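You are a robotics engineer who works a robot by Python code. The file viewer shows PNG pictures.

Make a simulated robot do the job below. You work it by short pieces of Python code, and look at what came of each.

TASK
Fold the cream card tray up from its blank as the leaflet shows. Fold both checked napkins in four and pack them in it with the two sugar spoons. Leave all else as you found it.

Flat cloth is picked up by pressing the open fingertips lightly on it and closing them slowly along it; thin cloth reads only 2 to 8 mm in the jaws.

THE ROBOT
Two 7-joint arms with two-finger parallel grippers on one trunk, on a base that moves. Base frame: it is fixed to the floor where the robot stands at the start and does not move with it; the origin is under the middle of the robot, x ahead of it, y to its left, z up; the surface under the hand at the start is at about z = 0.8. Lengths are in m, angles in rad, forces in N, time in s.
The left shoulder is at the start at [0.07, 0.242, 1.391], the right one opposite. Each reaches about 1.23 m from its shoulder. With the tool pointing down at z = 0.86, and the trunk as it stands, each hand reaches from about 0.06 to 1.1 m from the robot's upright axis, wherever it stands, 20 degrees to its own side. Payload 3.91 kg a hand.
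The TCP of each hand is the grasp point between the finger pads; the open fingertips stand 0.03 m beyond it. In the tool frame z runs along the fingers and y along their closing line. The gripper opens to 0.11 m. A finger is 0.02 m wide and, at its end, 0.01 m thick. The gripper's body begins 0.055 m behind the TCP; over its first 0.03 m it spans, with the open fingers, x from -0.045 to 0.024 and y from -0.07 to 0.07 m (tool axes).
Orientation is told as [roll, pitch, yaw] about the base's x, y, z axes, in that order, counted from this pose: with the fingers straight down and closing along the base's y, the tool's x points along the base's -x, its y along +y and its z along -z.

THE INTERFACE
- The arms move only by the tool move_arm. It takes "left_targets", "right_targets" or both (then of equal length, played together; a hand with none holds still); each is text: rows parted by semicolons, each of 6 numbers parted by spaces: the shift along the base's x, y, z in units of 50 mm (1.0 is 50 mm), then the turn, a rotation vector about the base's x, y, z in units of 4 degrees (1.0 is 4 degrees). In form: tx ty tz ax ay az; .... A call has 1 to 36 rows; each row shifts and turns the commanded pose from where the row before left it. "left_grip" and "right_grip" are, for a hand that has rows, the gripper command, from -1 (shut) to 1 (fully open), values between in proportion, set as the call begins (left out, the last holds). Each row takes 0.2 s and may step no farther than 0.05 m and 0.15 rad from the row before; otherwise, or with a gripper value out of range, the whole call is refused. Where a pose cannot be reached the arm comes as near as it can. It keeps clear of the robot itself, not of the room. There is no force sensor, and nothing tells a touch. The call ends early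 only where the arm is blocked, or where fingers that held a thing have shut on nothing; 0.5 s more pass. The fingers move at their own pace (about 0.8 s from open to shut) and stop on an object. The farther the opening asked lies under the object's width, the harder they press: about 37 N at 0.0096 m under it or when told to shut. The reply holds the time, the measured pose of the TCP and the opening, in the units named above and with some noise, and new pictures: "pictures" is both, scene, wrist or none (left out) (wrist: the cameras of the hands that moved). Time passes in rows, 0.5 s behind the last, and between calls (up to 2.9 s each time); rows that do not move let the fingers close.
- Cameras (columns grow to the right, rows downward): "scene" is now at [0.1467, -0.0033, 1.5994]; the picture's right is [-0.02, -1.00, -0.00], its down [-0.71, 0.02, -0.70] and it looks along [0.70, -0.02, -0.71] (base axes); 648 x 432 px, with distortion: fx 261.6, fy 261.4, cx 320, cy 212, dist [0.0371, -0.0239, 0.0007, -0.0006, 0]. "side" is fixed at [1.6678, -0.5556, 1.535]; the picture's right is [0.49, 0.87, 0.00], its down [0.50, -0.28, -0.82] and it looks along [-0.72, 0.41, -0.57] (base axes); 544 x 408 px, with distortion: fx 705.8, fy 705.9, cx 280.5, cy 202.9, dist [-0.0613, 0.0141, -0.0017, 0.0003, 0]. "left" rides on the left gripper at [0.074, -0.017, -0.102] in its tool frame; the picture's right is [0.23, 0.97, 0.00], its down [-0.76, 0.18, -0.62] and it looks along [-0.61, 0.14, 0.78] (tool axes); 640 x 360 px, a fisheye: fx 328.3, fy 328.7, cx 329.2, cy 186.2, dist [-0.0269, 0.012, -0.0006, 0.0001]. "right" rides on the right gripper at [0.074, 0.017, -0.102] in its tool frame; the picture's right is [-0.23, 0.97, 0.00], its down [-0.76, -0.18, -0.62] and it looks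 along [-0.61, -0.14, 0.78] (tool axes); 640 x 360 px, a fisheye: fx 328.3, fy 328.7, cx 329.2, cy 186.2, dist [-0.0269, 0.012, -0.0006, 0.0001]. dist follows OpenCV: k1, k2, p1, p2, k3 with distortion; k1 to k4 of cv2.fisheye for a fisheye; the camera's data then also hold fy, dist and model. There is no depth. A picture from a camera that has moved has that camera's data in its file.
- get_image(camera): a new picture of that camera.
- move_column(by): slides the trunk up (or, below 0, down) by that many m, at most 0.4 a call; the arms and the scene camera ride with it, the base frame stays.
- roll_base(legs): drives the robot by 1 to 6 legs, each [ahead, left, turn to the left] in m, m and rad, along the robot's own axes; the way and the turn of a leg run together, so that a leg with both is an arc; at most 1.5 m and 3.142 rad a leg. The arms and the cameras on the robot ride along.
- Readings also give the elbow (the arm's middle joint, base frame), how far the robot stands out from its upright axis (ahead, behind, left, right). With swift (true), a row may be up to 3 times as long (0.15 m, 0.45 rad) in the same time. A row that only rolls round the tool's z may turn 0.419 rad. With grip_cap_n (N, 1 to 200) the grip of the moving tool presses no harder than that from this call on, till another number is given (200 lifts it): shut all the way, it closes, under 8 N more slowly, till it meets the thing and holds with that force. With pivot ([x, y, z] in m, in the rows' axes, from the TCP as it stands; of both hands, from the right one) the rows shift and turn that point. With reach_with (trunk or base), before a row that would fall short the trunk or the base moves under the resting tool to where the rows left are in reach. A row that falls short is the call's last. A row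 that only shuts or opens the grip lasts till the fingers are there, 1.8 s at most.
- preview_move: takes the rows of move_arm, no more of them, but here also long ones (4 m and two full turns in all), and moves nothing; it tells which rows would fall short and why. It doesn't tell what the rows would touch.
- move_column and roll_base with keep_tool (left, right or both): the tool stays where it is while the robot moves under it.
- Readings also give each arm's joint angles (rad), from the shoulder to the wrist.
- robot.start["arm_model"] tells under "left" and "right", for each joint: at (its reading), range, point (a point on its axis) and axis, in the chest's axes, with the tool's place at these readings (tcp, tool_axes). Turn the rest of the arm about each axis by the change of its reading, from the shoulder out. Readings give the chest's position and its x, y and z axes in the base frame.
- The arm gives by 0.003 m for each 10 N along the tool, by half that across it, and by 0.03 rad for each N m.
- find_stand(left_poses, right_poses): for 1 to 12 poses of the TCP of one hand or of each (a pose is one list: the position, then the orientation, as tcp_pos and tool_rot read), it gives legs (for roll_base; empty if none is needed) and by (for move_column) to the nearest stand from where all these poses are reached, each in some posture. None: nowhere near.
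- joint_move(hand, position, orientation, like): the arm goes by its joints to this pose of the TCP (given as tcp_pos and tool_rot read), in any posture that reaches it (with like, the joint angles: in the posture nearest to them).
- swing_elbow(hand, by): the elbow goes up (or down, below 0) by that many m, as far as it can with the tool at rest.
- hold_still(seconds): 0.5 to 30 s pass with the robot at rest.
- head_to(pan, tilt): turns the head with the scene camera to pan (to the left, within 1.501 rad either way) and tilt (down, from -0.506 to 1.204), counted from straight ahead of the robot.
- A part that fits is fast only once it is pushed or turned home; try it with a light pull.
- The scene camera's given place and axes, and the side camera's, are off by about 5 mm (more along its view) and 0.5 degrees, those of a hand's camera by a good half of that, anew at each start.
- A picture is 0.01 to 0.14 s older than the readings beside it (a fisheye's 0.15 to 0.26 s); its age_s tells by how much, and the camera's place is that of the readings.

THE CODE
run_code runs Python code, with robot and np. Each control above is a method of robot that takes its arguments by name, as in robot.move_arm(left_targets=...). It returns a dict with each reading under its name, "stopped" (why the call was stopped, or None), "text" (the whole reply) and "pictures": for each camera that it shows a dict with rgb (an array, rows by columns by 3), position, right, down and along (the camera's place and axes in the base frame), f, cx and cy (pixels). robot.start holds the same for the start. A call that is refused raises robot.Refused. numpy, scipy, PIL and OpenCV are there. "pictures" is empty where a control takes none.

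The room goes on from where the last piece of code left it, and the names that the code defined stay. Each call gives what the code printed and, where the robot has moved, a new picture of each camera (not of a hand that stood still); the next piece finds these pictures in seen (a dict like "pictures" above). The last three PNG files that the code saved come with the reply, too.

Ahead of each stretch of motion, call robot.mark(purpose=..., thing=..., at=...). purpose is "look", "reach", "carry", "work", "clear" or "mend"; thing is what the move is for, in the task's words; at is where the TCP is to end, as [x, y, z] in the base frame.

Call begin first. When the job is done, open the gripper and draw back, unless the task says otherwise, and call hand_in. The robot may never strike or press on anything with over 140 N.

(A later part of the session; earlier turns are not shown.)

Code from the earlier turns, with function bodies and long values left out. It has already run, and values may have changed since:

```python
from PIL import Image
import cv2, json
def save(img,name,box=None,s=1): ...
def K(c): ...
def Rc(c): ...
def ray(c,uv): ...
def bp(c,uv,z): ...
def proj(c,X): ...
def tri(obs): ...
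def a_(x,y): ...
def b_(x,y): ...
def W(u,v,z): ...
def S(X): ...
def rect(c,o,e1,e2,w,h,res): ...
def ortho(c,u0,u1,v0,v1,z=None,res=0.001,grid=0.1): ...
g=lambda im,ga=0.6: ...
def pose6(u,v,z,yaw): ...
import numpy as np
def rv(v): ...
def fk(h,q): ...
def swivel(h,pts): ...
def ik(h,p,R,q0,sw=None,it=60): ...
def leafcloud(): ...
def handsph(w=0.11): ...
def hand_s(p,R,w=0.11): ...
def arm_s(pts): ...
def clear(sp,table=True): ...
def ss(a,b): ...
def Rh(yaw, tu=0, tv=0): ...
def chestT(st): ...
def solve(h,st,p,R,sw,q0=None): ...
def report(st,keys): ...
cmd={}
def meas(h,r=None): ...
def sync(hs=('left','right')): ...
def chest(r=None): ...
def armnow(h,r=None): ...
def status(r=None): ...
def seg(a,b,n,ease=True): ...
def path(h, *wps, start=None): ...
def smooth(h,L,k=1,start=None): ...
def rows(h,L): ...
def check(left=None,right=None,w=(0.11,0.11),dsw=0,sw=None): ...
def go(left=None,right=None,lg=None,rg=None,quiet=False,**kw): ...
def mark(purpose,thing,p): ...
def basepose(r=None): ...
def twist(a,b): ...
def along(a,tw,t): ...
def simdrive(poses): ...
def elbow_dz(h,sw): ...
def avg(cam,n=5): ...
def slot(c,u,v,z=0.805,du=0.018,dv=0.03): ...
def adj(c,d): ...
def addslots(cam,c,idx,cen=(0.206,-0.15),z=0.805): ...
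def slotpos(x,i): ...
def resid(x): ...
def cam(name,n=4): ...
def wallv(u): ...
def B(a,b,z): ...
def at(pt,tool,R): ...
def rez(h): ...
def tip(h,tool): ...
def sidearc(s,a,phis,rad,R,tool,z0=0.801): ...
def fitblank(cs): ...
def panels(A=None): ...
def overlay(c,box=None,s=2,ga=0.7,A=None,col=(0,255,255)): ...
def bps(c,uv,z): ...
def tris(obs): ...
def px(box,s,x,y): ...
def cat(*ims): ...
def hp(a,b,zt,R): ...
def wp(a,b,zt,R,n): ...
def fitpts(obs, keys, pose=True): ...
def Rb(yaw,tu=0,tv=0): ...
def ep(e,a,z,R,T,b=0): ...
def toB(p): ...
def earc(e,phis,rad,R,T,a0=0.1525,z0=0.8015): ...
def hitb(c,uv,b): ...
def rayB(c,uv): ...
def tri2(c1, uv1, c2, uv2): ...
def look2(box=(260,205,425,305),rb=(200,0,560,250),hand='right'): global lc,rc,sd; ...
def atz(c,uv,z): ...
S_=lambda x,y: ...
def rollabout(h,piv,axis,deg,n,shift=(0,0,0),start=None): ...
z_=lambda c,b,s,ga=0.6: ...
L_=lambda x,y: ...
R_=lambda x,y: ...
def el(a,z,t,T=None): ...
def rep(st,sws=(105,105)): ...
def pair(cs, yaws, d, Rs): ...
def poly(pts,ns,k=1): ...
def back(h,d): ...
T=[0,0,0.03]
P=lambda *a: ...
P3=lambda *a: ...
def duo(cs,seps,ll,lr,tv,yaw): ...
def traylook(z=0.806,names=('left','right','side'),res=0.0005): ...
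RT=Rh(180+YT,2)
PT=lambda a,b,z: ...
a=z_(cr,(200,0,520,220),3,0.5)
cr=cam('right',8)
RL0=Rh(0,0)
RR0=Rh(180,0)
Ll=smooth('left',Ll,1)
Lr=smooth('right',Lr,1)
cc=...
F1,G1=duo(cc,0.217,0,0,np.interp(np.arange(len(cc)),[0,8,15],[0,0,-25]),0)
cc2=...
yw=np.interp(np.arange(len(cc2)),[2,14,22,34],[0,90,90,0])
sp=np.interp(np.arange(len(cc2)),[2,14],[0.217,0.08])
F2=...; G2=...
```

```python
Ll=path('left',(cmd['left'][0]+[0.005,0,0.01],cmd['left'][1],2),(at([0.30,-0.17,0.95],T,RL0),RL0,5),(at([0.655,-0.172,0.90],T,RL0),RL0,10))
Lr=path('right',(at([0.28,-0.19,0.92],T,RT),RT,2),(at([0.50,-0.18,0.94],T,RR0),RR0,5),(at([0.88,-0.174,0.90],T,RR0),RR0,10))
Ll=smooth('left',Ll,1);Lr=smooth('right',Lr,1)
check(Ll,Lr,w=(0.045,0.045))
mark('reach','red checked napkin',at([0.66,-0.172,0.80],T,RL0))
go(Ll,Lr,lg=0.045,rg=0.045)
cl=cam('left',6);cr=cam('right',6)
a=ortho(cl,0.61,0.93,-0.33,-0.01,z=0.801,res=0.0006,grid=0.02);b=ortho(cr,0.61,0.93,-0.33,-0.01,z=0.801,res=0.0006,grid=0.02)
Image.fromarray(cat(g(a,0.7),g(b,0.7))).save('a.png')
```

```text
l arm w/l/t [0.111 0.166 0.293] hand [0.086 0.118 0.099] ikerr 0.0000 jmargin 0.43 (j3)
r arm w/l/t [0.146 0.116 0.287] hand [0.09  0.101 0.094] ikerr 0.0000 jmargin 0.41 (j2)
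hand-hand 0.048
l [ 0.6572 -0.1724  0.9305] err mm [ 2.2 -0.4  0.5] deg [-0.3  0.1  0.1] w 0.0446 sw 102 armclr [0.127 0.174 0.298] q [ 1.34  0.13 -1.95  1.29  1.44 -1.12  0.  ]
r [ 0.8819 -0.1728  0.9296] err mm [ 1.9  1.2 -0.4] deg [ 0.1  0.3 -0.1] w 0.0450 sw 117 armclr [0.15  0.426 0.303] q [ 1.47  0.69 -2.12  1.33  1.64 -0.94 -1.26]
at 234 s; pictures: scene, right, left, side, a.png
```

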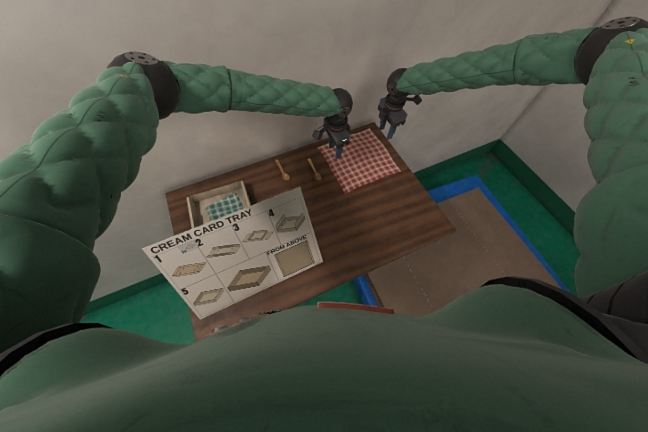

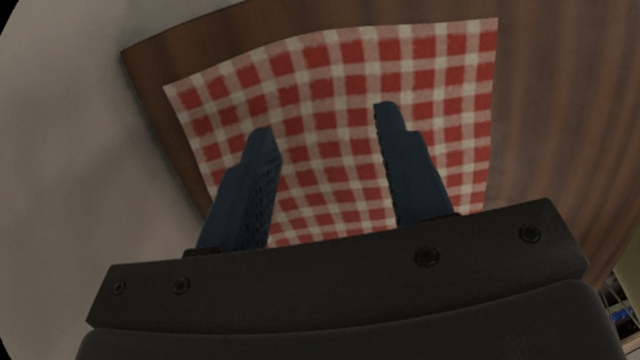

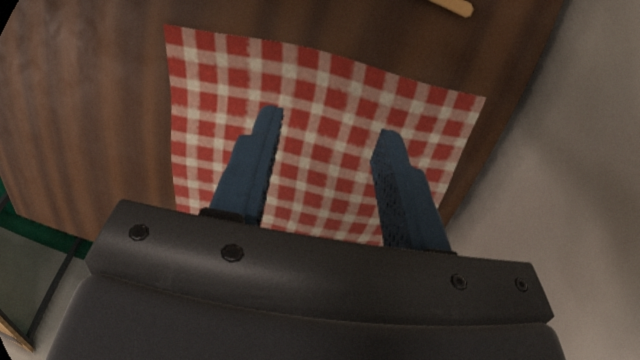

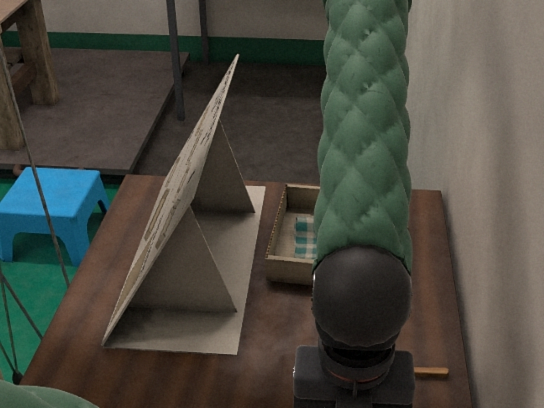

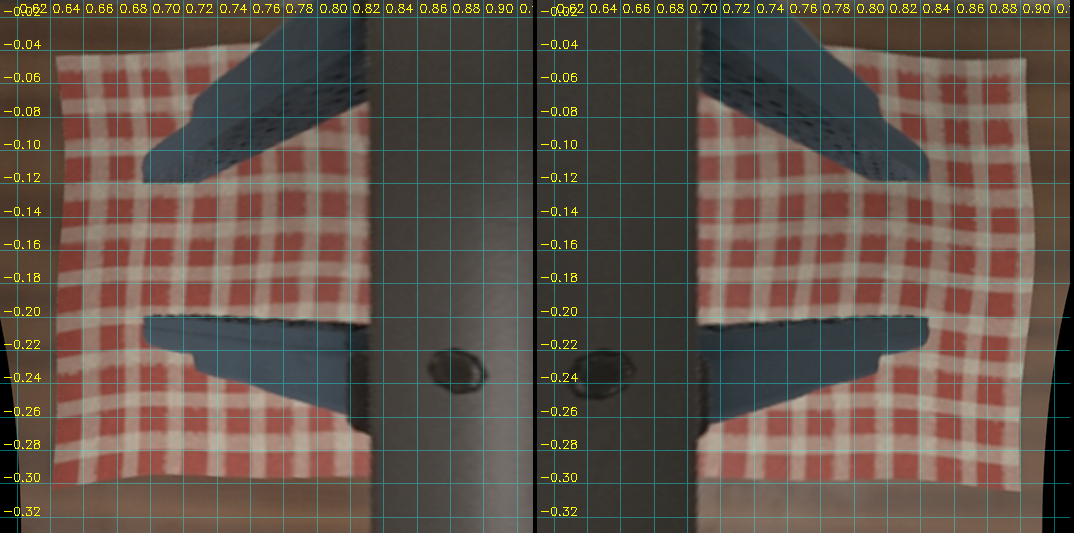

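```python
tl=np.array([0.663,-0.1695,0.7998]);tr_=np.array([0.886,-0.1715,0.8003])
Ll=path('left',(at(tl+[0,0,0.015],T,RL0),RL0,3),(at(tl,T,RL0),RL0,3))
Lr=path('right',(at(tr_+[0,0,0.015],T,RR0),RR0,3),(at(tr_,T,RR0),RR0,3))
check(Ll,Lr,w=(0.045,0.045))
go(Ll,Lr,lg=0.045,rg=0.045)
print(tip('left',T),tip('right',T))
mark('work','red checked napkin',cmd['left'][0])
go([cmd['left']]*7,[cmd['right']]*7,lg=0,rg=0,grip_cap_n=7)
```

```text
l arm w/l/t [0.121 0.119 0.193] hand [ 0.09   0.214 -0.001] ikerr 0.0000 jmargin 0.44 (j2)
r arm w/l/t [0.141 0.412 0.197] hand [ 0.088  0.427 -0.001] ikerr 0.0000 jmargin 0.46 (j3)
hand-hand 0.123
l [ 0.664  -0.1697  0.8313] err mm [ 1.  -0.2  1.5] deg [-0.2  0.1  0.1] w 0.0444 sw 101 armclr [0.127 0.12  0.201] q [ 1.22  0.05 -1.97  1.08  1.42 -1.04 -0.08]
r [ 0.887  -0.1699  0.8319] err mm [1.  1.6 1.6] deg [ 0.1  0.2 -0.1] w 0.0450 sw 119 armclr [0.145 0.414 0.208] q [ 1.32  0.61 -2.11  1.14  1.66 -0.86 -1.35]
[ 0.664  -0.1698  0.8013] [ 0.8869 -0.1699  0.8019]
l [ 0.6643 -0.1691  0.8312] err mm [1.3 0.4 1.4] deg [-0.2  0.3  0.2] w 0.0022 sw 101 armclr [0.127 0.119 0.201] q [ 1.22  0.05 -1.97  1.08  1.42 -1.05 -0.08]
r [ 0.8866 -0.1699  0.8318] err mm [0.6 1.6 1.5] deg [-0.   0.2  0.4] w 0.0022 sw 119 armclr [0.146 0.413 0.206] q [ 1.32  0.61 -2.11  1.14  1.66 -0.86 -1.36]
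at 240 s; pictures: scene, right, left, side
```

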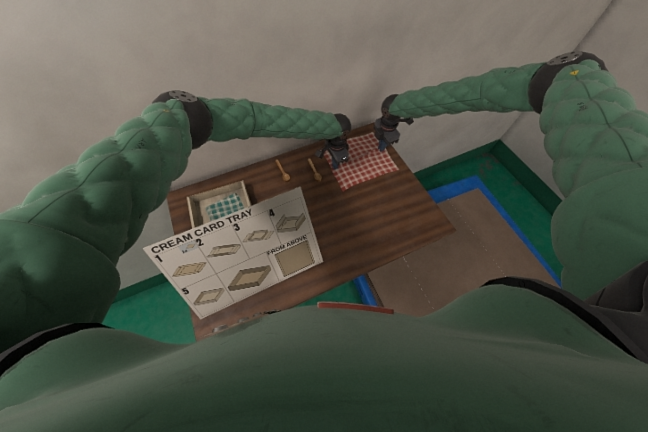

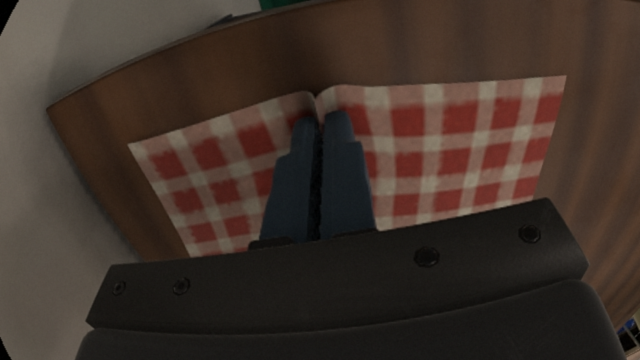

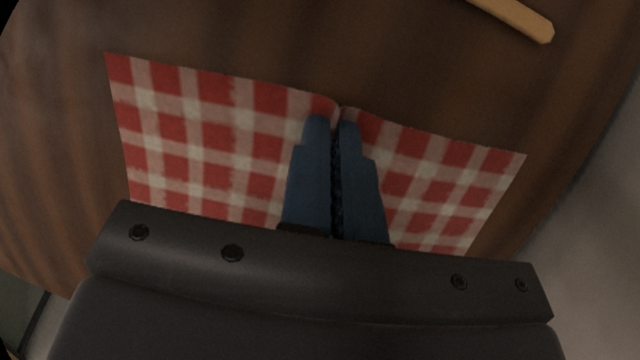

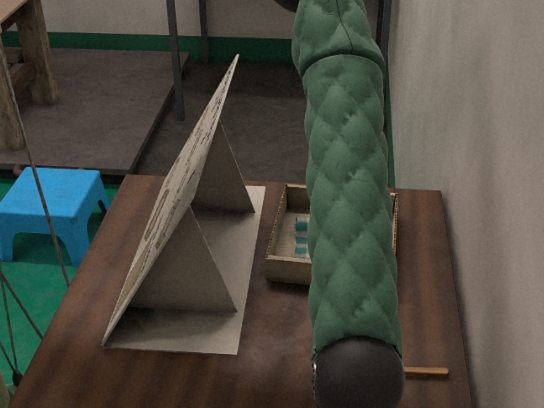

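```python
c0=(tl+tr_)/2;y0=np.degrees(np.arctan2(*(tr_-tl)[[1,0]]));d0=np.linalg.norm((tr_-tl)[:2])
cc=poly([c0,c0+[0,0,0.002],c0+[0,0,0.03],(0.7745,-0.172,0.937),(0.775,-0.21,0.914),(0.776,-0.325,0.809)],[1,2,5,3,9],1)
n=len(cc)
F1,G1=duo(cc,d0+0.001,0,0,np.interp(np.arange(1,n+1),[0,6,12,n],[0,0,-18,-25]),np.interp(np.arange(n),[0,8],[y0,0]))
check(F1,G1,w=(0.005,0.005));check(F1,G1,w=(0.005,0.005),dsw=-14)
```

```text
l arm w/l/t [0.121 0.024 0.182] hand [0.09  0.123 0.004] ikerr 0.0001 jmargin 0.38 (j2)
r arm w/l/t [0.14  0.407 0.188] hand [0.087 0.394 0.004] ikerr 0.0000 jmargin 0.37 (j3)
hand-hand 0.124
l arm w/l/t [ 0.122 -0.011  0.178] hand [0.09  0.123 0.004] ikerr 0.0001 jmargin 0.44 (j2)
r arm w/l/t [0.143 0.406 0.184] hand [0.087 0.394 0.004] ikerr 0.0000 jmargin 0.71 (j3)
hand-hand 0.124
at 240 s; pictures: none, as the robot has not moved
```

```python
for vend,tilt,ue in((-0.28,-25,0.776),(-0.27,-20,0.785),(-0.26,-20,0.785)):
    cc=poly([c0,c0+[0,0,0.002],c0+[0,0,0.03],(0.778,vend+0.15,0.937),(0.78,vend+0.115,0.914),(ue,vend,0.809)],[1,2,5,3,9],1)
    n=len(cc)
    F1,G1=duo(cc,d0+0.001,0,0,np.interp(np.arange(1,n+1),[0,6,12,n],[0,0,tilt*0.7,tilt]),np.interp(np.arange(n),[0,8],[y0,0]))
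    print(vend,tilt);check(F1,G1,w=(0.005,0.005));check(F1,G1,w=(0.005,0.005),dsw=-10)
    cc2=poly([cc[-1],(ue,vend-0.02,0.85),(ue,vend+0.05,0.90),(ue,vend+0.05,0.80)],[3,12,3],1)
    m=len(cc2);I=lambda x,y:np.interp(np.arange(m),x,y)
    F2,G2=duo(cc2,I([2,14],[0.223,0.08]),I([2,14],[0,-10]),I([2,14],[0,15]),I([2,10],[tilt,0]),I([2,14],[0,90]))
    check(F1+F2,G1+G2,w=(0.045,0.045),dsw=-10)
```

```text
-0.28 -25
l arm w/l/t [0.098 0.03  0.182] hand [0.065 0.139 0.004] ikerr 0.0001 jmargin 0.40 (j2)
r arm w/l/t [0.117 0.406 0.188] hand [0.061 0.394 0.004] ikerr 0.0000 jmargin 0.39 (j3)
hand-hand 0.124
l arm w/l/t [0.099 0.007 0.179] hand [0.065 0.139 0.004] ikerr 0.0001 jmargin 0.45 (j2)
r arm w/l/t [0.118 0.406 0.185] hand [0.061 0.394 0.004] ikerr 0.0001 jmargin 0.62 (j3)
hand-hand 0.124
l arm w/l/t [0.099 0.007 0.179] hand [ 0.065  0.125 -0.005] ikerr 0.0001 jmargin 0.25 (j2)
r arm w/l/t [0.104 0.331 0.185] hand [ 0.044  0.327 -0.005] ikerr 0.0001 jmargin 0.17 (j7)
hand-hand 0.005
-0.27 -20
l arm w/l/t [0.091 0.044 0.189] hand [0.055 0.156 0.004] ikerr 0.0001 jmargin 0.40 (j2)
r arm w/l/t [0.11  0.413 0.195] hand [0.052 0.405 0.004] ikerr 0.0000 jmargin 0.40 (j3)
hand-hand 0.124
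l arm w/l/t [0.092 0.023 0.186] hand [0.055 0.156 0.004] ikerr 0.0001 jmargin 0.45 (j2)
r arm w/l/t [0.112 0.413 0.192] hand [0.052 0.405 0.004] ikerr 0.0001 jmargin 0.63 (j3)
hand-hand 0.124
l arm w/l/t [0.092 0.023 0.186] hand [ 0.055  0.14  -0.002] ikerr 0.0001 jmargin 0.23 (j2)
r arm w/l/t [0.095 0.338 0.188] hand [ 0.034  0.34  -0.002] ikerr 0.0001 jmargin 0.14 (j7)
hand-hand 0.002
-0.26 -20
l arm w/l/t [0.084 0.047 0.189] hand [0.047 0.161 0.004] ikerr 0.0001 jmargin 0.41 (j2)
r arm w/l/t [0.102 0.413 0.195] hand [0.043 0.405 0.004] ikerr 0.0000 jmargin 0.40 (j3)
hand-hand 0.124
l arm w/l/t [0.084 0.027 0.186] hand [0.047 0.161 0.004] ikerr 0.0001 jmargin 0.45 (j2)
r arm w/l/t [0.104 0.413 0.192] hand [0.043 0.405 0.004] ikerr 0.0001 jmargin 0.63 (j3)
hand-hand 0.124
l arm w/l/t [0.084 0.027 0.186] hand [ 0.047  0.143 -0.002] ikerr 0.0001 jmargin 0.22 (j2)
r arm w/l/t [0.085 0.337 0.188] hand [ 0.024  0.346 -0.002] ikerr 0.0001 jmargin 0.12 (j7)
hand-hand 0.000
at 240 s; pictures: none, as the robot has not moved
```

```python
for vend,tilt,ue in((-0.27,-20,0.785),):
    cc=poly([c0,c0+[0,0,0.002],c0+[0,0,0.03],(0.778,vend+0.15,0.937),(0.78,vend+0.115,0.914),(ue,vend,0.809)],[1,2,5,3,9],1)
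    n=len(cc)
    F1,G1=duo(cc,d0+0.001,0,0,np.interp(np.arange(1,n+1),[0,6,12,n],[0,0,tilt*0.7,tilt]),np.interp(np.arange(n),[0,8],[y0,0]))
    cc2=poly([cc[-1],(ue,vend-0.02,0.85),(ue,vend+0.05,0.90),(ue,vend+0.05,0.80)],[3,12,3],1)
    m=len(cc2);I=lambda x,y:np.interp(np.arange(m),x,y)
    F2,G2=duo(cc2,I([2,14],[0.223,0.08]),I([2,14],[0,-15]),I([2,14],[0,10]),I([2,10],[tilt,0]),I([2,14],[0,-90]))
    for d in (0,-10): check(F1+F2,G1+G2,w=(0.045,0.045),dsw=d)
```

```text
l arm w/l/t [0.054 0.044 0.17 ] hand [ 0.034  0.14  -0.002] ikerr 0.1583 jmargin 0.00 (j2)
r arm w/l/t [0.11  0.31  0.195] hand [ 0.052  0.281 -0.002] ikerr 0.0000 jmargin 0.33 (j3)
hand-hand 0.027
l arm w/l/t [0.07  0.023 0.166] hand [ 0.034  0.14  -0.002] ikerr 0.5066 jmargin 0.00 (j3)
r arm w/l/t [0.112 0.31  0.192] hand [ 0.052  0.281 -0.002] ikerr 0.0001 jmargin 0.56 (j3)
hand-hand 0.027
at 240 s; pictures: none, as the robot has not moved
```

```python
F2,G2=duo(cc2,I([2,14],[0.223,0.08]),I([2,14],[0,-10]),I([2,14],[0,15]),I([2,10],[tilt,0]),I([2,14],[0,90]))
import io,contextlib
def hh(Ll,Lr,**k):
    f=io.StringIO()
    with contextlib.redirect_stdout(f): check(Ll,Lr,**k)
    return f.getvalue()
for j in (8,11,13,15,18): print(j,hh(F1+F2[:j],G1+G2[:j],w=(0.045,0.045),dsw=-10).split('\n')[-2],hh(F1+F2[:j],G1+G2[:j],w=(0.045,0.045),dsw=0).split('\n')[-2])
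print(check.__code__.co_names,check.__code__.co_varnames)
```

```text
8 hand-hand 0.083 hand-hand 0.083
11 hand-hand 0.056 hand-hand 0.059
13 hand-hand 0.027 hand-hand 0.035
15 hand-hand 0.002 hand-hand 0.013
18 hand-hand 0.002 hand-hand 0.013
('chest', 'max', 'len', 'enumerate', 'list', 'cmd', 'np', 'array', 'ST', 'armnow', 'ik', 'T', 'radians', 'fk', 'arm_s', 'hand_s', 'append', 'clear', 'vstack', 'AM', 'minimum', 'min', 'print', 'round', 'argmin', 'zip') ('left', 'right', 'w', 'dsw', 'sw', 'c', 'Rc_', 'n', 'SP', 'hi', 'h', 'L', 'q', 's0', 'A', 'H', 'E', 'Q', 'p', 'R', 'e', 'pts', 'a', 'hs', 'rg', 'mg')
at 240 s; pictures: none, as the robot has not moved
```

```python
def plan(phi,cen,tilt=-22):
    dr=np.array([np.cos(np.radians(phi-90)),np.sin(np.radians(phi-90)),0]);cen=np.array([*cen,0])
    e=cen+dr*0.048
    cc=poly([c0,c0+[0,0,0.002],c0+[0,0,0.03],c0+[-0.005,-0.01,0.135],e-dr*0.155+[0,0,0.937],e-dr*0.115+[0,0,0.914],e+[0,0,0.809]],[1,2,4,5,2,8],1)
    n=len(cc);I=lambda x,y:np.interp(np.arange(1,n+1),x,y)
    F1,G1=duo(cc,d0+0.001,0,0,I([0,8,15,n],[0,0,tilt*0.7,tilt]),I([0,5,13],[y0,y0,phi]))
    cc2=poly([cc[-1],e+dr*0.025+[0,0,0.85],cen+[0,0,0.90],cen+[0,0,0.80]],[3,12,3],1)
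    m=len(cc2);I=lambda x,y:np.interp(np.arange(m),x,y)
    F2,G2=duo(cc2,I([2,14],[0.223,0.08]),I([2,14],[0,-15]),I([2,14],[0,10]),I([2,10],[tilt,0]),I([2,14],[phi,phi-90]))
    return F1,G1,F2,G2
for phi,cen in((0,(0.76,-0.36)),(25,(0.76,-0.36)),(40,(0.76,-0.33)),(25,(0.76,-0.30))):
    F1,G1,F2,G2=plan(phi,cen);print('--',phi,cen)
    check(F1,G1,w=(0.005,0.005),dsw=-10);check(F1+F2,G1+G2,w=(0.045,0.045),dsw=-5)
```

```text
-- 0 (0.76, -0.36)
l arm w/l/t [0.122 0.01  0.183] hand [0.09  0.1   0.004] ikerr 0.0001 jmargin 0.40 (j2)
r arm w/l/t [0.142 0.398 0.19 ] hand [0.088 0.376 0.004] ikerr 0.0001 jmargin 0.59 (j3)
hand-hand 0.124
l arm w/l/t [0.122 0.02  0.184] hand [ 0.09   0.1   -0.003] ikerr 0.0001 jmargin 0.26 (j2)
r arm w/l/t [0.141 0.294 0.191] hand [ 0.088  0.243 -0.003] ikerr 0.0000 jmargin 0.39 (j3)
hand-hand 0.027
-- 25 (0.76, -0.36)
l arm w/l/t [0.122 0.039 0.183] hand [0.09  0.081 0.004] ikerr 0.0001 jmargin 0.26 (j2)
r arm w/l/t [0.142 0.377 0.19 ] hand [0.088 0.353 0.004] ikerr 0.0001 jmargin 0.58 (j3)
hand-hand 0.124
l arm w/l/t [0.122 0.053 0.185] hand [ 0.09   0.081 -0.003] ikerr 0.0001 jmargin 0.22 (j2)
r arm w/l/t [0.141 0.324 0.191] hand [ 0.088  0.273 -0.003] ikerr 0.0000 jmargin 0.41 (j3)
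hand-hand 0.027
-- 40 (0.76, -0.33)
l arm w/l/t [0.122 0.05  0.184] hand [0.09  0.081 0.004] ikerr 0.0001 jmargin 0.21 (j2)
r arm w/l/t [0.137 0.362 0.19 ] hand [0.081 0.34  0.004] ikerr 0.0001 jmargin 0.58 (j3)
hand-hand 0.114
l arm w/l/t [0.122 0.066 0.185] hand [ 0.09   0.081 -0.003] ikerr 0.0001 jmargin 0.16 (j2)
r arm w/l/t [0.136 0.335 0.191] hand [ 0.081  0.293 -0.003] ikerr 0.0000 jmargin 0.43 (j3)
hand-hand 0.027
-- 25 (0.76, -0.3)
l arm w/l/t [0.122 0.026 0.184] hand [0.09  0.097 0.004] ikerr 0.0001 jmargin 0.31 (j2)
r arm w/l/t [0.139 0.388 0.189] hand [0.084 0.373 0.004] ikerr 0.0001 jmargin 0.59 (j3)
hand-hand 0.124
l arm w/l/t [0.122 0.04  0.184] hand [ 0.09   0.097 -0.003] ikerr 0.0001 jmargin 0.27 (j2)
r arm w/l/t [0.139 0.317 0.191] hand [ 0.084  0.274 -0.003] ikerr 0.0000 jmargin 0.42 (j3)
hand-hand 0.027
at 240 s; pictures: none, as the robot has not moved
```

```python
PHI=35;CEN=(0.76,-0.35)
F1,G1,F2,G2=plan(PHI,CEN)
check(F1,G1,w=(0.005,0.005),dsw=-10)
mark('work','red checked napkin',F1[-1][0])
go(F1,G1,lg=0,rg=0,grip_cap_n=15)
cl=cam('left',4);cr=cam('right',4);cs=cam('scene',6)
o=[g(ortho(c,0.56,0.93,-0.56,-0.14,z=0.802,res=0.001,grid=0.05),0.7) for c in (cl,cr,cs)]
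Image.fromarray(cat(*o)).save('a.png')
```

```text
l arm w/l/t [0.122 0.048 0.184] hand [0.09  0.081 0.004] ikerr 0.0001 jmargin 0.22 (j2)
r arm w/l/t [0.14  0.365 0.19 ] hand [0.084 0.341 0.004] ikerr 0.0001 jmargin 0.58 (j3)
hand-hand 0.121
l [ 0.7035 -0.4625  0.8377] err mm [1.2 0.2 0.9] deg [-0.3 -0.   0.4] w 0.0020 sw 95 armclr [0.248 0.067 0.19 ] q [ 1.17 -0.2  -2.1   1.4   1.06 -1.45  1.22]
r [ 0.8869 -0.3327  0.8377] err mm [1.2 1.6 0.9] deg [0.1 0.2 0.3] w 0.0020 sw 120 armclr [0.362 0.444 0.2  ] q [ 1.3   0.98 -2.12  1.58  1.52 -0.43 -1.93]
at 245 s; pictures: scene, right, left, side, a.png
```

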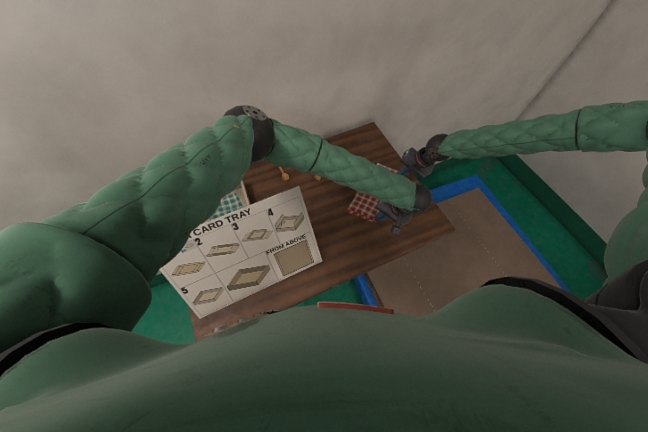

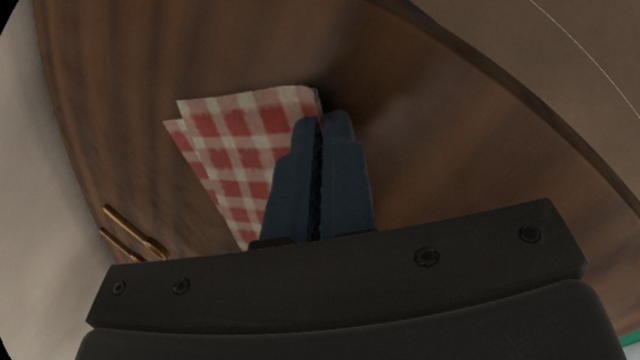

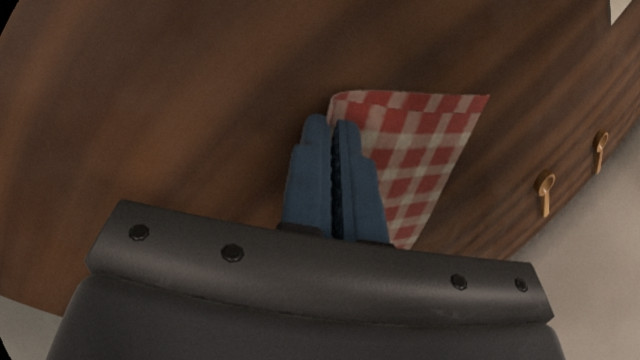

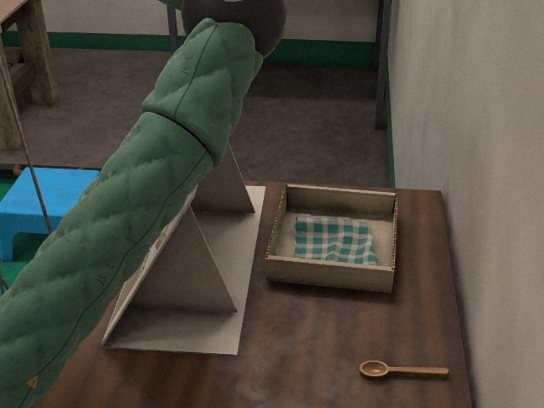

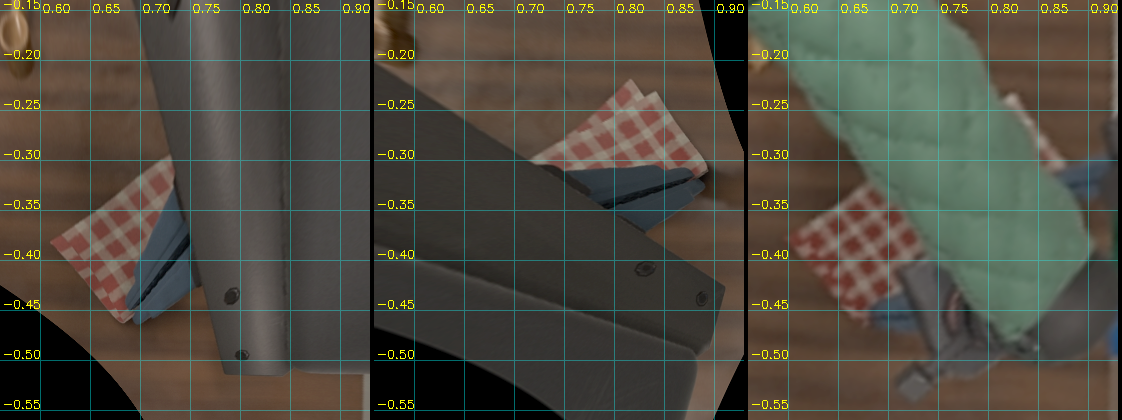

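```python
cl=cam('left',10);cr=cam('right',10)
Image.fromarray(np.vstack([z_(cl,(290,70,530,260),4,0.6),z_(cr,(130,70,370,260),4,0.6)])).save('a.png')
```

```text
at 245 s; pictures: a.png
```

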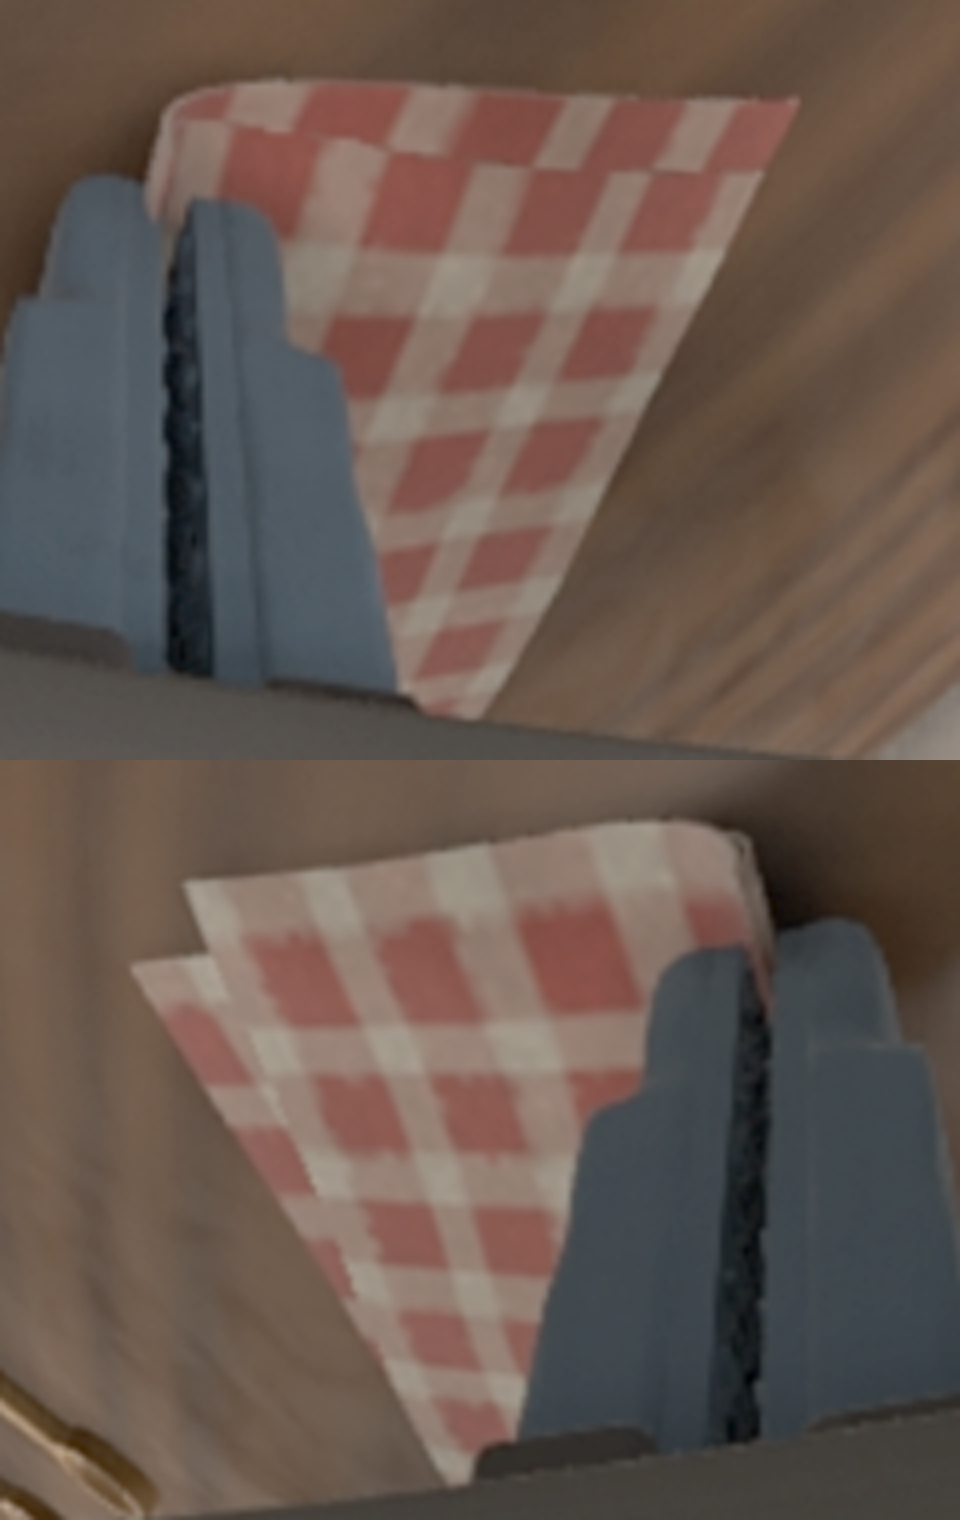

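```python
e1=np.array([np.cos(np.radians(PHI)),np.sin(np.radians(PHI)),0]);n1=np.array([-e1[1],e1[0],0])
O1=np.array([*CEN,0])
def toF(p): d=np.array(p)-O1;return np.array([d@e1,d@n1]).round(4)
def Fp(a,b,z): return O1+e1*a+n1*b+[0,0,z]
px=lambda x,y:(130+(x+0.5)/4-0.5,70+(y-760+0.5)/4-0.5)
for nme,q in dict(top_c=(184,883),bot_c=(130,964),cross=(213,954),t1=(400,858),t2=(640,821),cover=(350,1295),far=(445,1485)).items():
    print(nme,toF(bps(cr,px(*q),0.802)))
px=lambda x,y:(290+(x+0.5)/4-0.5,70+(y+0.5)/4-0.5)
for nme,q in dict(bot_c=(799,99),top_c=(762,172),far=(480,718)).items():
    print('L',nme,toF(bps(cl,px(*q),0.802)))
print(toF(tip('left',T)),toF(tip('right',T)))
def fortho(c,z=0.802,res=0.0005,a0=-0.16,a1=0.16,b0=-0.10,b1=0.10):
    im=rect(c,W(*Fp(a0,b1,z)),W(*Fp(1,0,z))-W(*Fp(0,0,z)),W(*Fp(0,-1,z))-W(*Fp(0,0,z)),a1-a0,b1-b0,res)
    im=g(im,0.6).copy();ov=im.copy()
    for t in np.arange(a0,a1,0.02):
        x=int(round((t-a0)/res));cv2.line(ov,(x,0),(x,im.shape[0]),(0,255,255),1)
    for t in np.arange(b0,b1,0.02):
        y=int(round((b1-t)/res));cv2.line(ov,(0,y),(im.shape[1],y),(0,255,255),1)
    im=cv2.addWeighted(im,0.8,ov,0.2,0)
    for t in np.arange(a0,a1,0.04): cv2.putText(im,'%.2f'%t,(int(round((t-a0)/res)),12),0,0.4,(255,255,0),1)
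    for t in np.arange(b0,b1,0.04): cv2.putText(im,'%.2f'%t,(0,int(round((b1-t)/res))),0,0.4,(255,255,0),1)
    return im
Image.fromarray(np.vstack([fortho(cl),fortho(cr)])).save('a.png')
```

```text
top_c [0.1349 0.0511]
bot_c [0.122  0.0751]
cross [0.1222 0.052 ]
t1 [0.1338 0.0058]
t2 [ 0.1352 -0.0316]
cover [0.0487 0.0623]
far [-0.0085  0.0681]
L bot_c [-0.1415  0.0602]
L top_c [-0.1276  0.0595]
L far [0.007  0.0635]
[-0.111  -0.0487] [ 0.1138 -0.0473]
at 245 s; pictures: a.png
```

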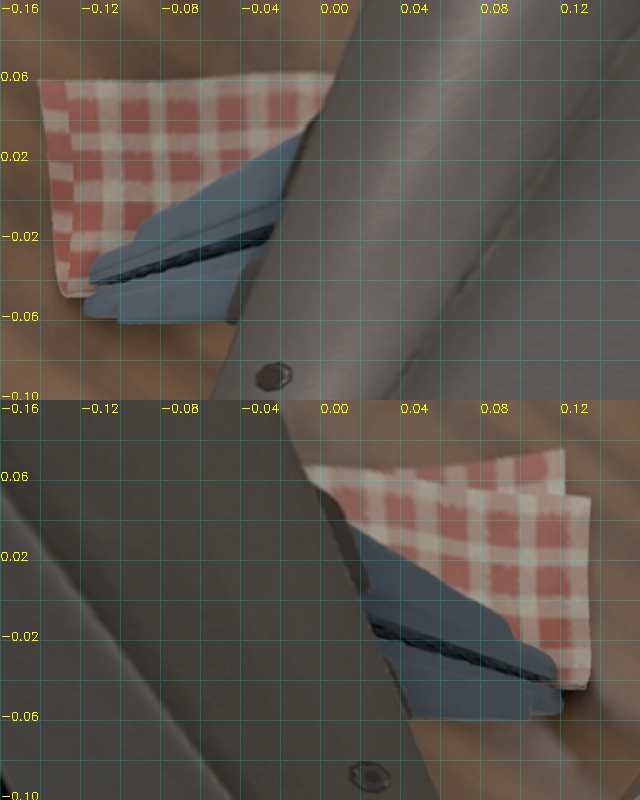

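```python
from scipy.spatial.transform import Rotation as Ro
def RH(h,yaw,lean,tv):
    Z=Ro.from_euler('z',yaw,degrees=True).as_matrix()@Ro.from_euler('x',-tv,degrees=True).as_matrix()
    return Z@(Rh(0,lean) if h=='left' else Rh(180,lean))
pl,Rl=cmd['left'];pr,Rr=cmd['right']
Rs=RH('right',PHI,0,-10);PS=lambda a,b,z:at(Fp(a,b,z),T,Rs)
Y2=PHI-90
RLf=RH('left',Y2,-15,0);RRf=RH('right',Y2,10,0)
Lr=path('right',(pr-n1*0.004+[0,0,0.004],Rr,3),(pr-n1*0.022+[0,0,0.028],Rr,2),(PS(0.130,0.0,0.85),Rs,2),(PS(0.1335,0.052,0.825),Rs,2),(PS(0.1335,0.054,0.8036),Rs,2),(PS(0.1335,0.054,0.8036),Rs,1),(PS(0.1335,0.070,0.8036),Rs,3),(PS(0.1335,0.070,0.8036),Rs,1),(PS(0.1335,0.070,0.82),Rs,1),
        (at(Fp(0.10,-0.03,0.885),T,RH('right',PHI-40,3,-4)),RH('right',PHI-40,3,-4),5),(at(Fp(0.0,-0.052,0.885),T,RRf),RRf,7))
nR=len(Lr)
Rm=RH('left',PHI-45,-6,-8)
Ll=path('left',(pl-n1*0.004+[0,0,0.004],Rl,3),(pl-n1*0.022+[0,0,0.028],Rl,2),(at(Fp(-0.11,-0.03,0.885),T,RH('left',PHI-15,-2,-14)),RH('left',PHI-15,-2,-14),7),(at(Fp(-0.08,0.025,0.89),T,Rm),Rm,7),(at(Fp(0.0,0.045,0.885),T,RLf),RLf,nR-19))
check(Ll,Lr,w=(0.018,0.018),dsw=-5);print(nR)
```

```text
l arm w/l/t [0.17  0.05  0.185] hand [0.189 0.117 0.003] ikerr 0.0000 jmargin 0.20 (j2)
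r arm w/l/t [0.215 0.35  0.193] hand [ 0.153  0.296 -0.   ] ikerr 0.0001 jmargin 0.40 (j3)
hand-hand 0.037
29
at 245 s; pictures: none, as the robot has not moved
```

```python
mark('work','red checked napkin',PS(0.1335,0.070,0.8036))
go(Ll,Lr,lg=0.018,rg=0.018)
cl=cam('left',6);cr=cam('right',6)
Image.fromarray(np.vstack([fortho(cl,res=0.0004),fortho(cr,res=0.0004)])).save('a.png')
```

```text
l [ 0.7304 -0.3053  0.9139] err mm [ 0.6  1.5 -0.1] deg [-0.3  0.4  0.4] w 0.0180 sw 99 armclr [0.167 0.126 0.274] q [ 1.29  0.03 -1.95  1.32  1.6  -0.96 -0.92]
r [ 0.7934 -0.3955  0.9156] err mm [0.6 1.4 1.1] deg [-0.2 -0.   0.1] w 0.0180 sw 112 armclr [0.394 0.349 0.285] q [ 1.37  1.04 -2.1   1.92  1.14 -0.79  0.1 ]
at 252 s; pictures: scene, right, left, side, a.png
```

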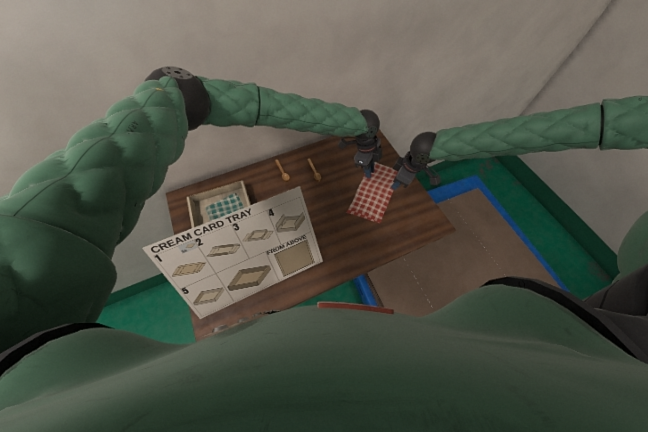

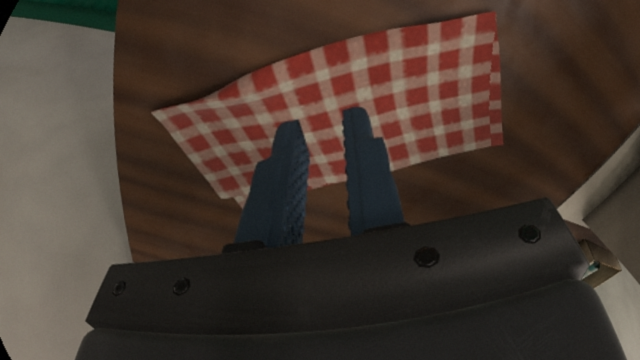

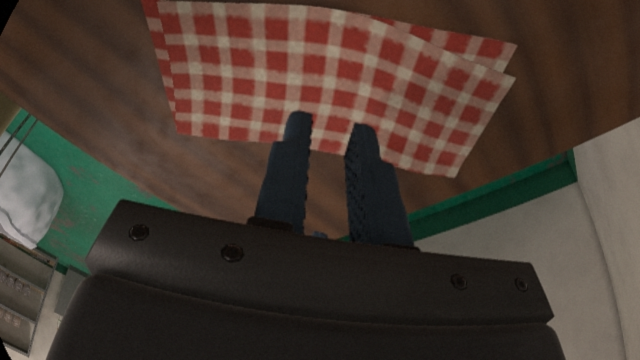

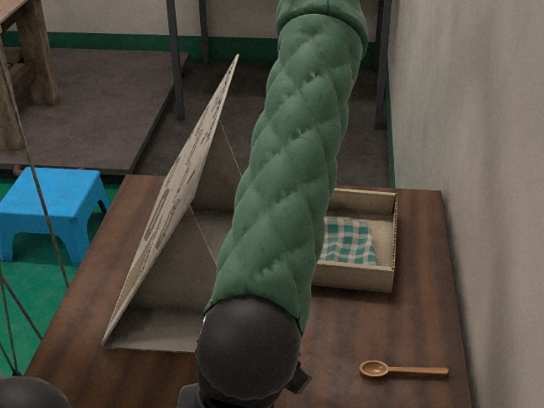

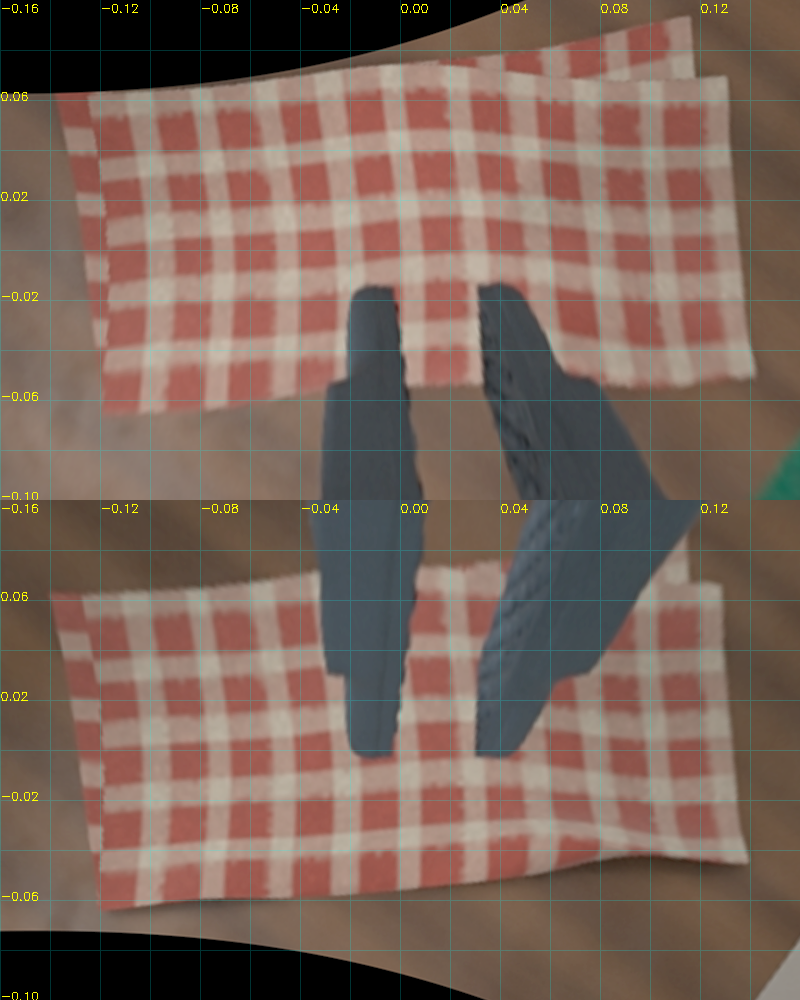

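```python
Y2=-50
RLf=RH('left',Y2,-15,0);RRf=RH('right',Y2,10,0)
tl=Fp(-0.0008,0.045,0.8075);tr_=Fp(0.0064,-0.037,0.8020)
Ll=path('left',(at(tl+[0,0,0.015],T,RLf),RLf,3),(at(tl,T,RLf),RLf,3))
Lr=path('right',(at(tr_+[0,0,0.015],T,RRf),RRf,3),(at(tr_,T,RRf),RRf,3))
check(Ll,Lr,w=(0.034,0.045))
mark('reach','red checked napkin',Lr[-1][0])
go(Ll,Lr,lg=0.034,rg=0.045)
print(toF(tip('left',T)),tip('left',T)[2],toF(tip('right',T)),tip('right',T)[2])
mark('work','red checked napkin',cmd['right'][0]+[0,0,0.025])
go(None,[cmd['right']]*7,rg=0,grip_cap_n=7)
cl=cam('left',6);cr=cam('right',6)
Image.fromarray(np.vstack([z_(cl,(70,0,570,240),2,0.6),z_(cr,(100,20,600,260),2,0.6)])).save('a.png')
```

```text
l arm w/l/t [0.175 0.074 0.193] hand [0.191 0.219 0.006] ikerr 0.0000 jmargin 0.39 (j2)
r arm w/l/t [0.372 0.337 0.196] hand [0.326 0.294 0.001] ikerr 0.0000 jmargin 0.50 (j3)
hand-hand 0.029
l [ 0.7293 -0.307   0.8367] err mm [0.8 0.7 0.2] deg [-0.   0.5  0.2] w 0.0340 sw 99 armclr [0.19  0.076 0.199] q [ 1.21 -0.   -2.    1.2   1.57 -0.88 -0.88]
r [ 0.7896 -0.3789  0.8332] err mm [-0.2  1.8  1.7] deg [-0.   0.1  0.1] w 0.0452 sw 116 armclr [0.376 0.336 0.204] q [ 1.28  0.93 -2.12  1.76  1.14 -0.68  0.01]
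[0.     0.0452] 0.8076860047609461 [ 0.0072 -0.0354] 0.8036635009201027
l [ 0.7295 -0.307   0.8367] err mm [0.9 0.6 0.2] deg [-0.1  0.4  0.2] w 0.0340 sw 99 armclr [0.19  0.076 0.199] q [ 1.21 -0.   -2.    1.2   1.57 -0.88 -0.88]
r [ 0.7897 -0.3793  0.8332] err mm [-0.1  1.4  1.7] deg [0.2 0.  0.1] w 0.0034 sw 116 armclr [0.377 0.336 0.204] q [ 1.27  0.93 -2.12  1.76  1.14 -0.68  0.01]
at 258 s; pictures: scene, right, left, side, a.png
```

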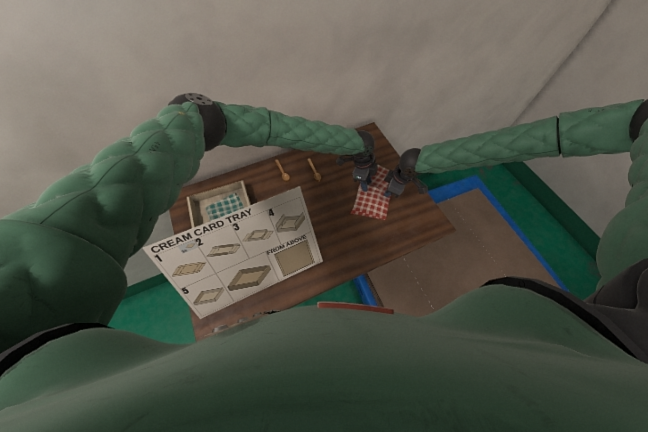

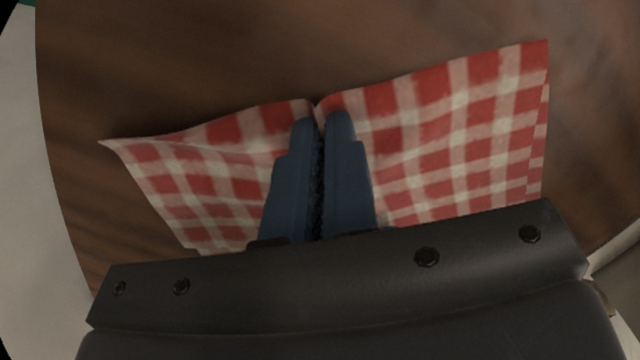

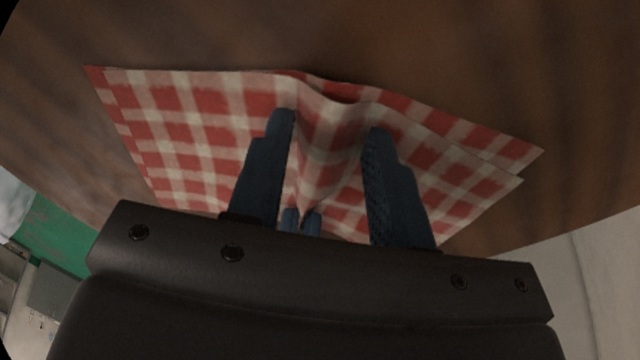

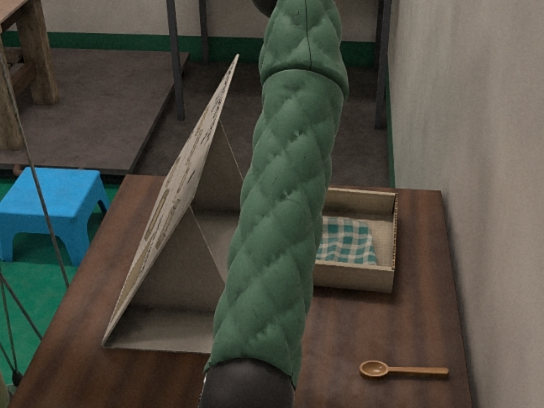

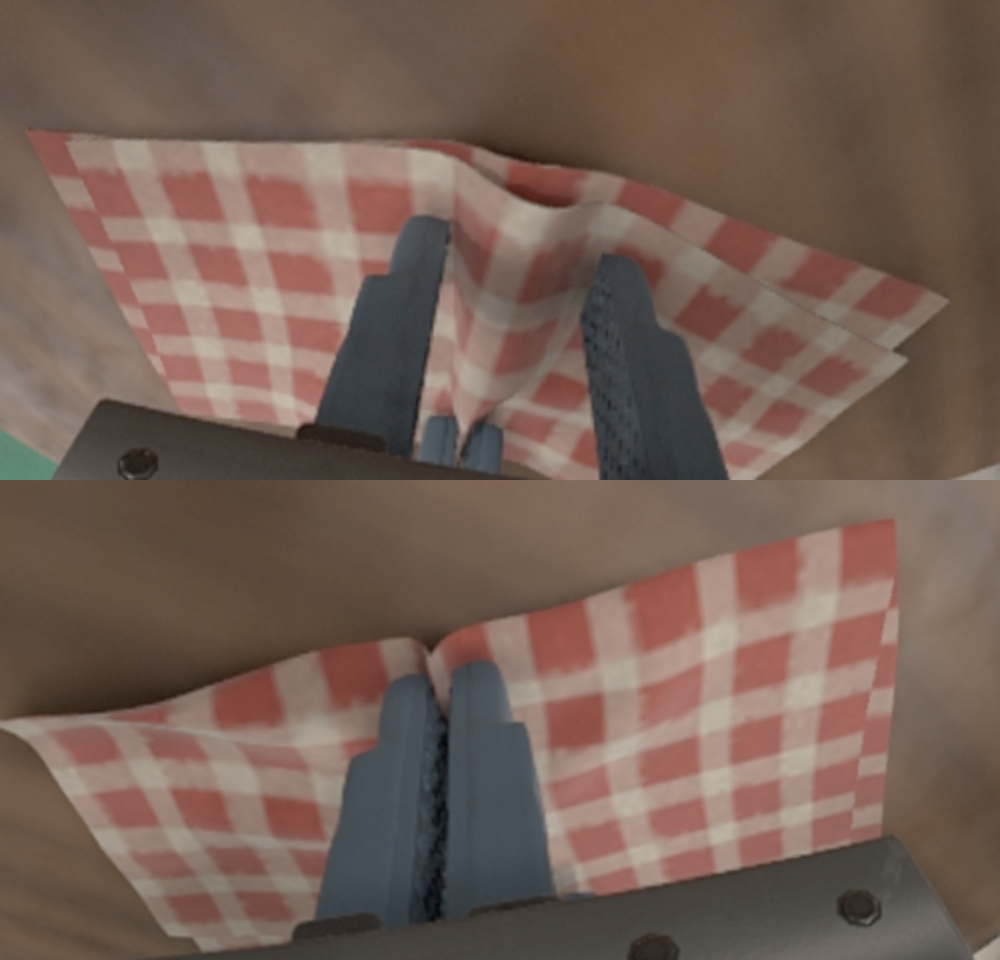

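```python
pr=cmd['right'][0]
dz=[0,0.002,0.008,0.017,0.026,0.034]
Lr=[(pr+[0,0,d],RRf) for d in dz]
check([cmd['left']]*len(Lr),Lr,w=(0.034,0.004))
go(None,Lr,rg=0,grip_cap_n=20)
cl=cam('left',6);cr=cam('right',6)
Image.fromarray(np.vstack([z_(cl,(70,0,570,240),2,0.6),z_(cr,(100,20,600,260),2,0.6)])).save('a.png')
Image.fromarray(z_(cl,(240,40,420,180),5,0.5)).save('b.png')
```

```text
l arm w/l/t [0.193 0.074 0.193] hand [0.195 0.223 0.006] ikerr 0.0000 jmargin 0.39 (j2)
r arm w/l/t [0.37  0.337 0.197] hand [0.326 0.294 0.001] ikerr 0.0001 jmargin 0.43 (j3)
hand-hand 0.029
l [ 0.7294 -0.3064  0.8362] err mm [ 0.9  1.2 -0.3] deg [-0.1  0.4  0.2] w 0.0340 sw 99 armclr [0.19  0.076 0.2  ] q [ 1.21 -0.   -1.99  1.2   1.57 -0.88 -0.89]
r [ 0.7895 -0.3794  0.8661] err mm [-0.3  1.2  0.6] deg [ 0.1 -0.1  0.1] w 0.0028 sw 115 armclr [0.377 0.339 0.236] q [ 1.32  0.96 -2.13  1.82  1.15 -0.72  0.01]
at 259 s; pictures: scene, right, side, a.png, b.png
```

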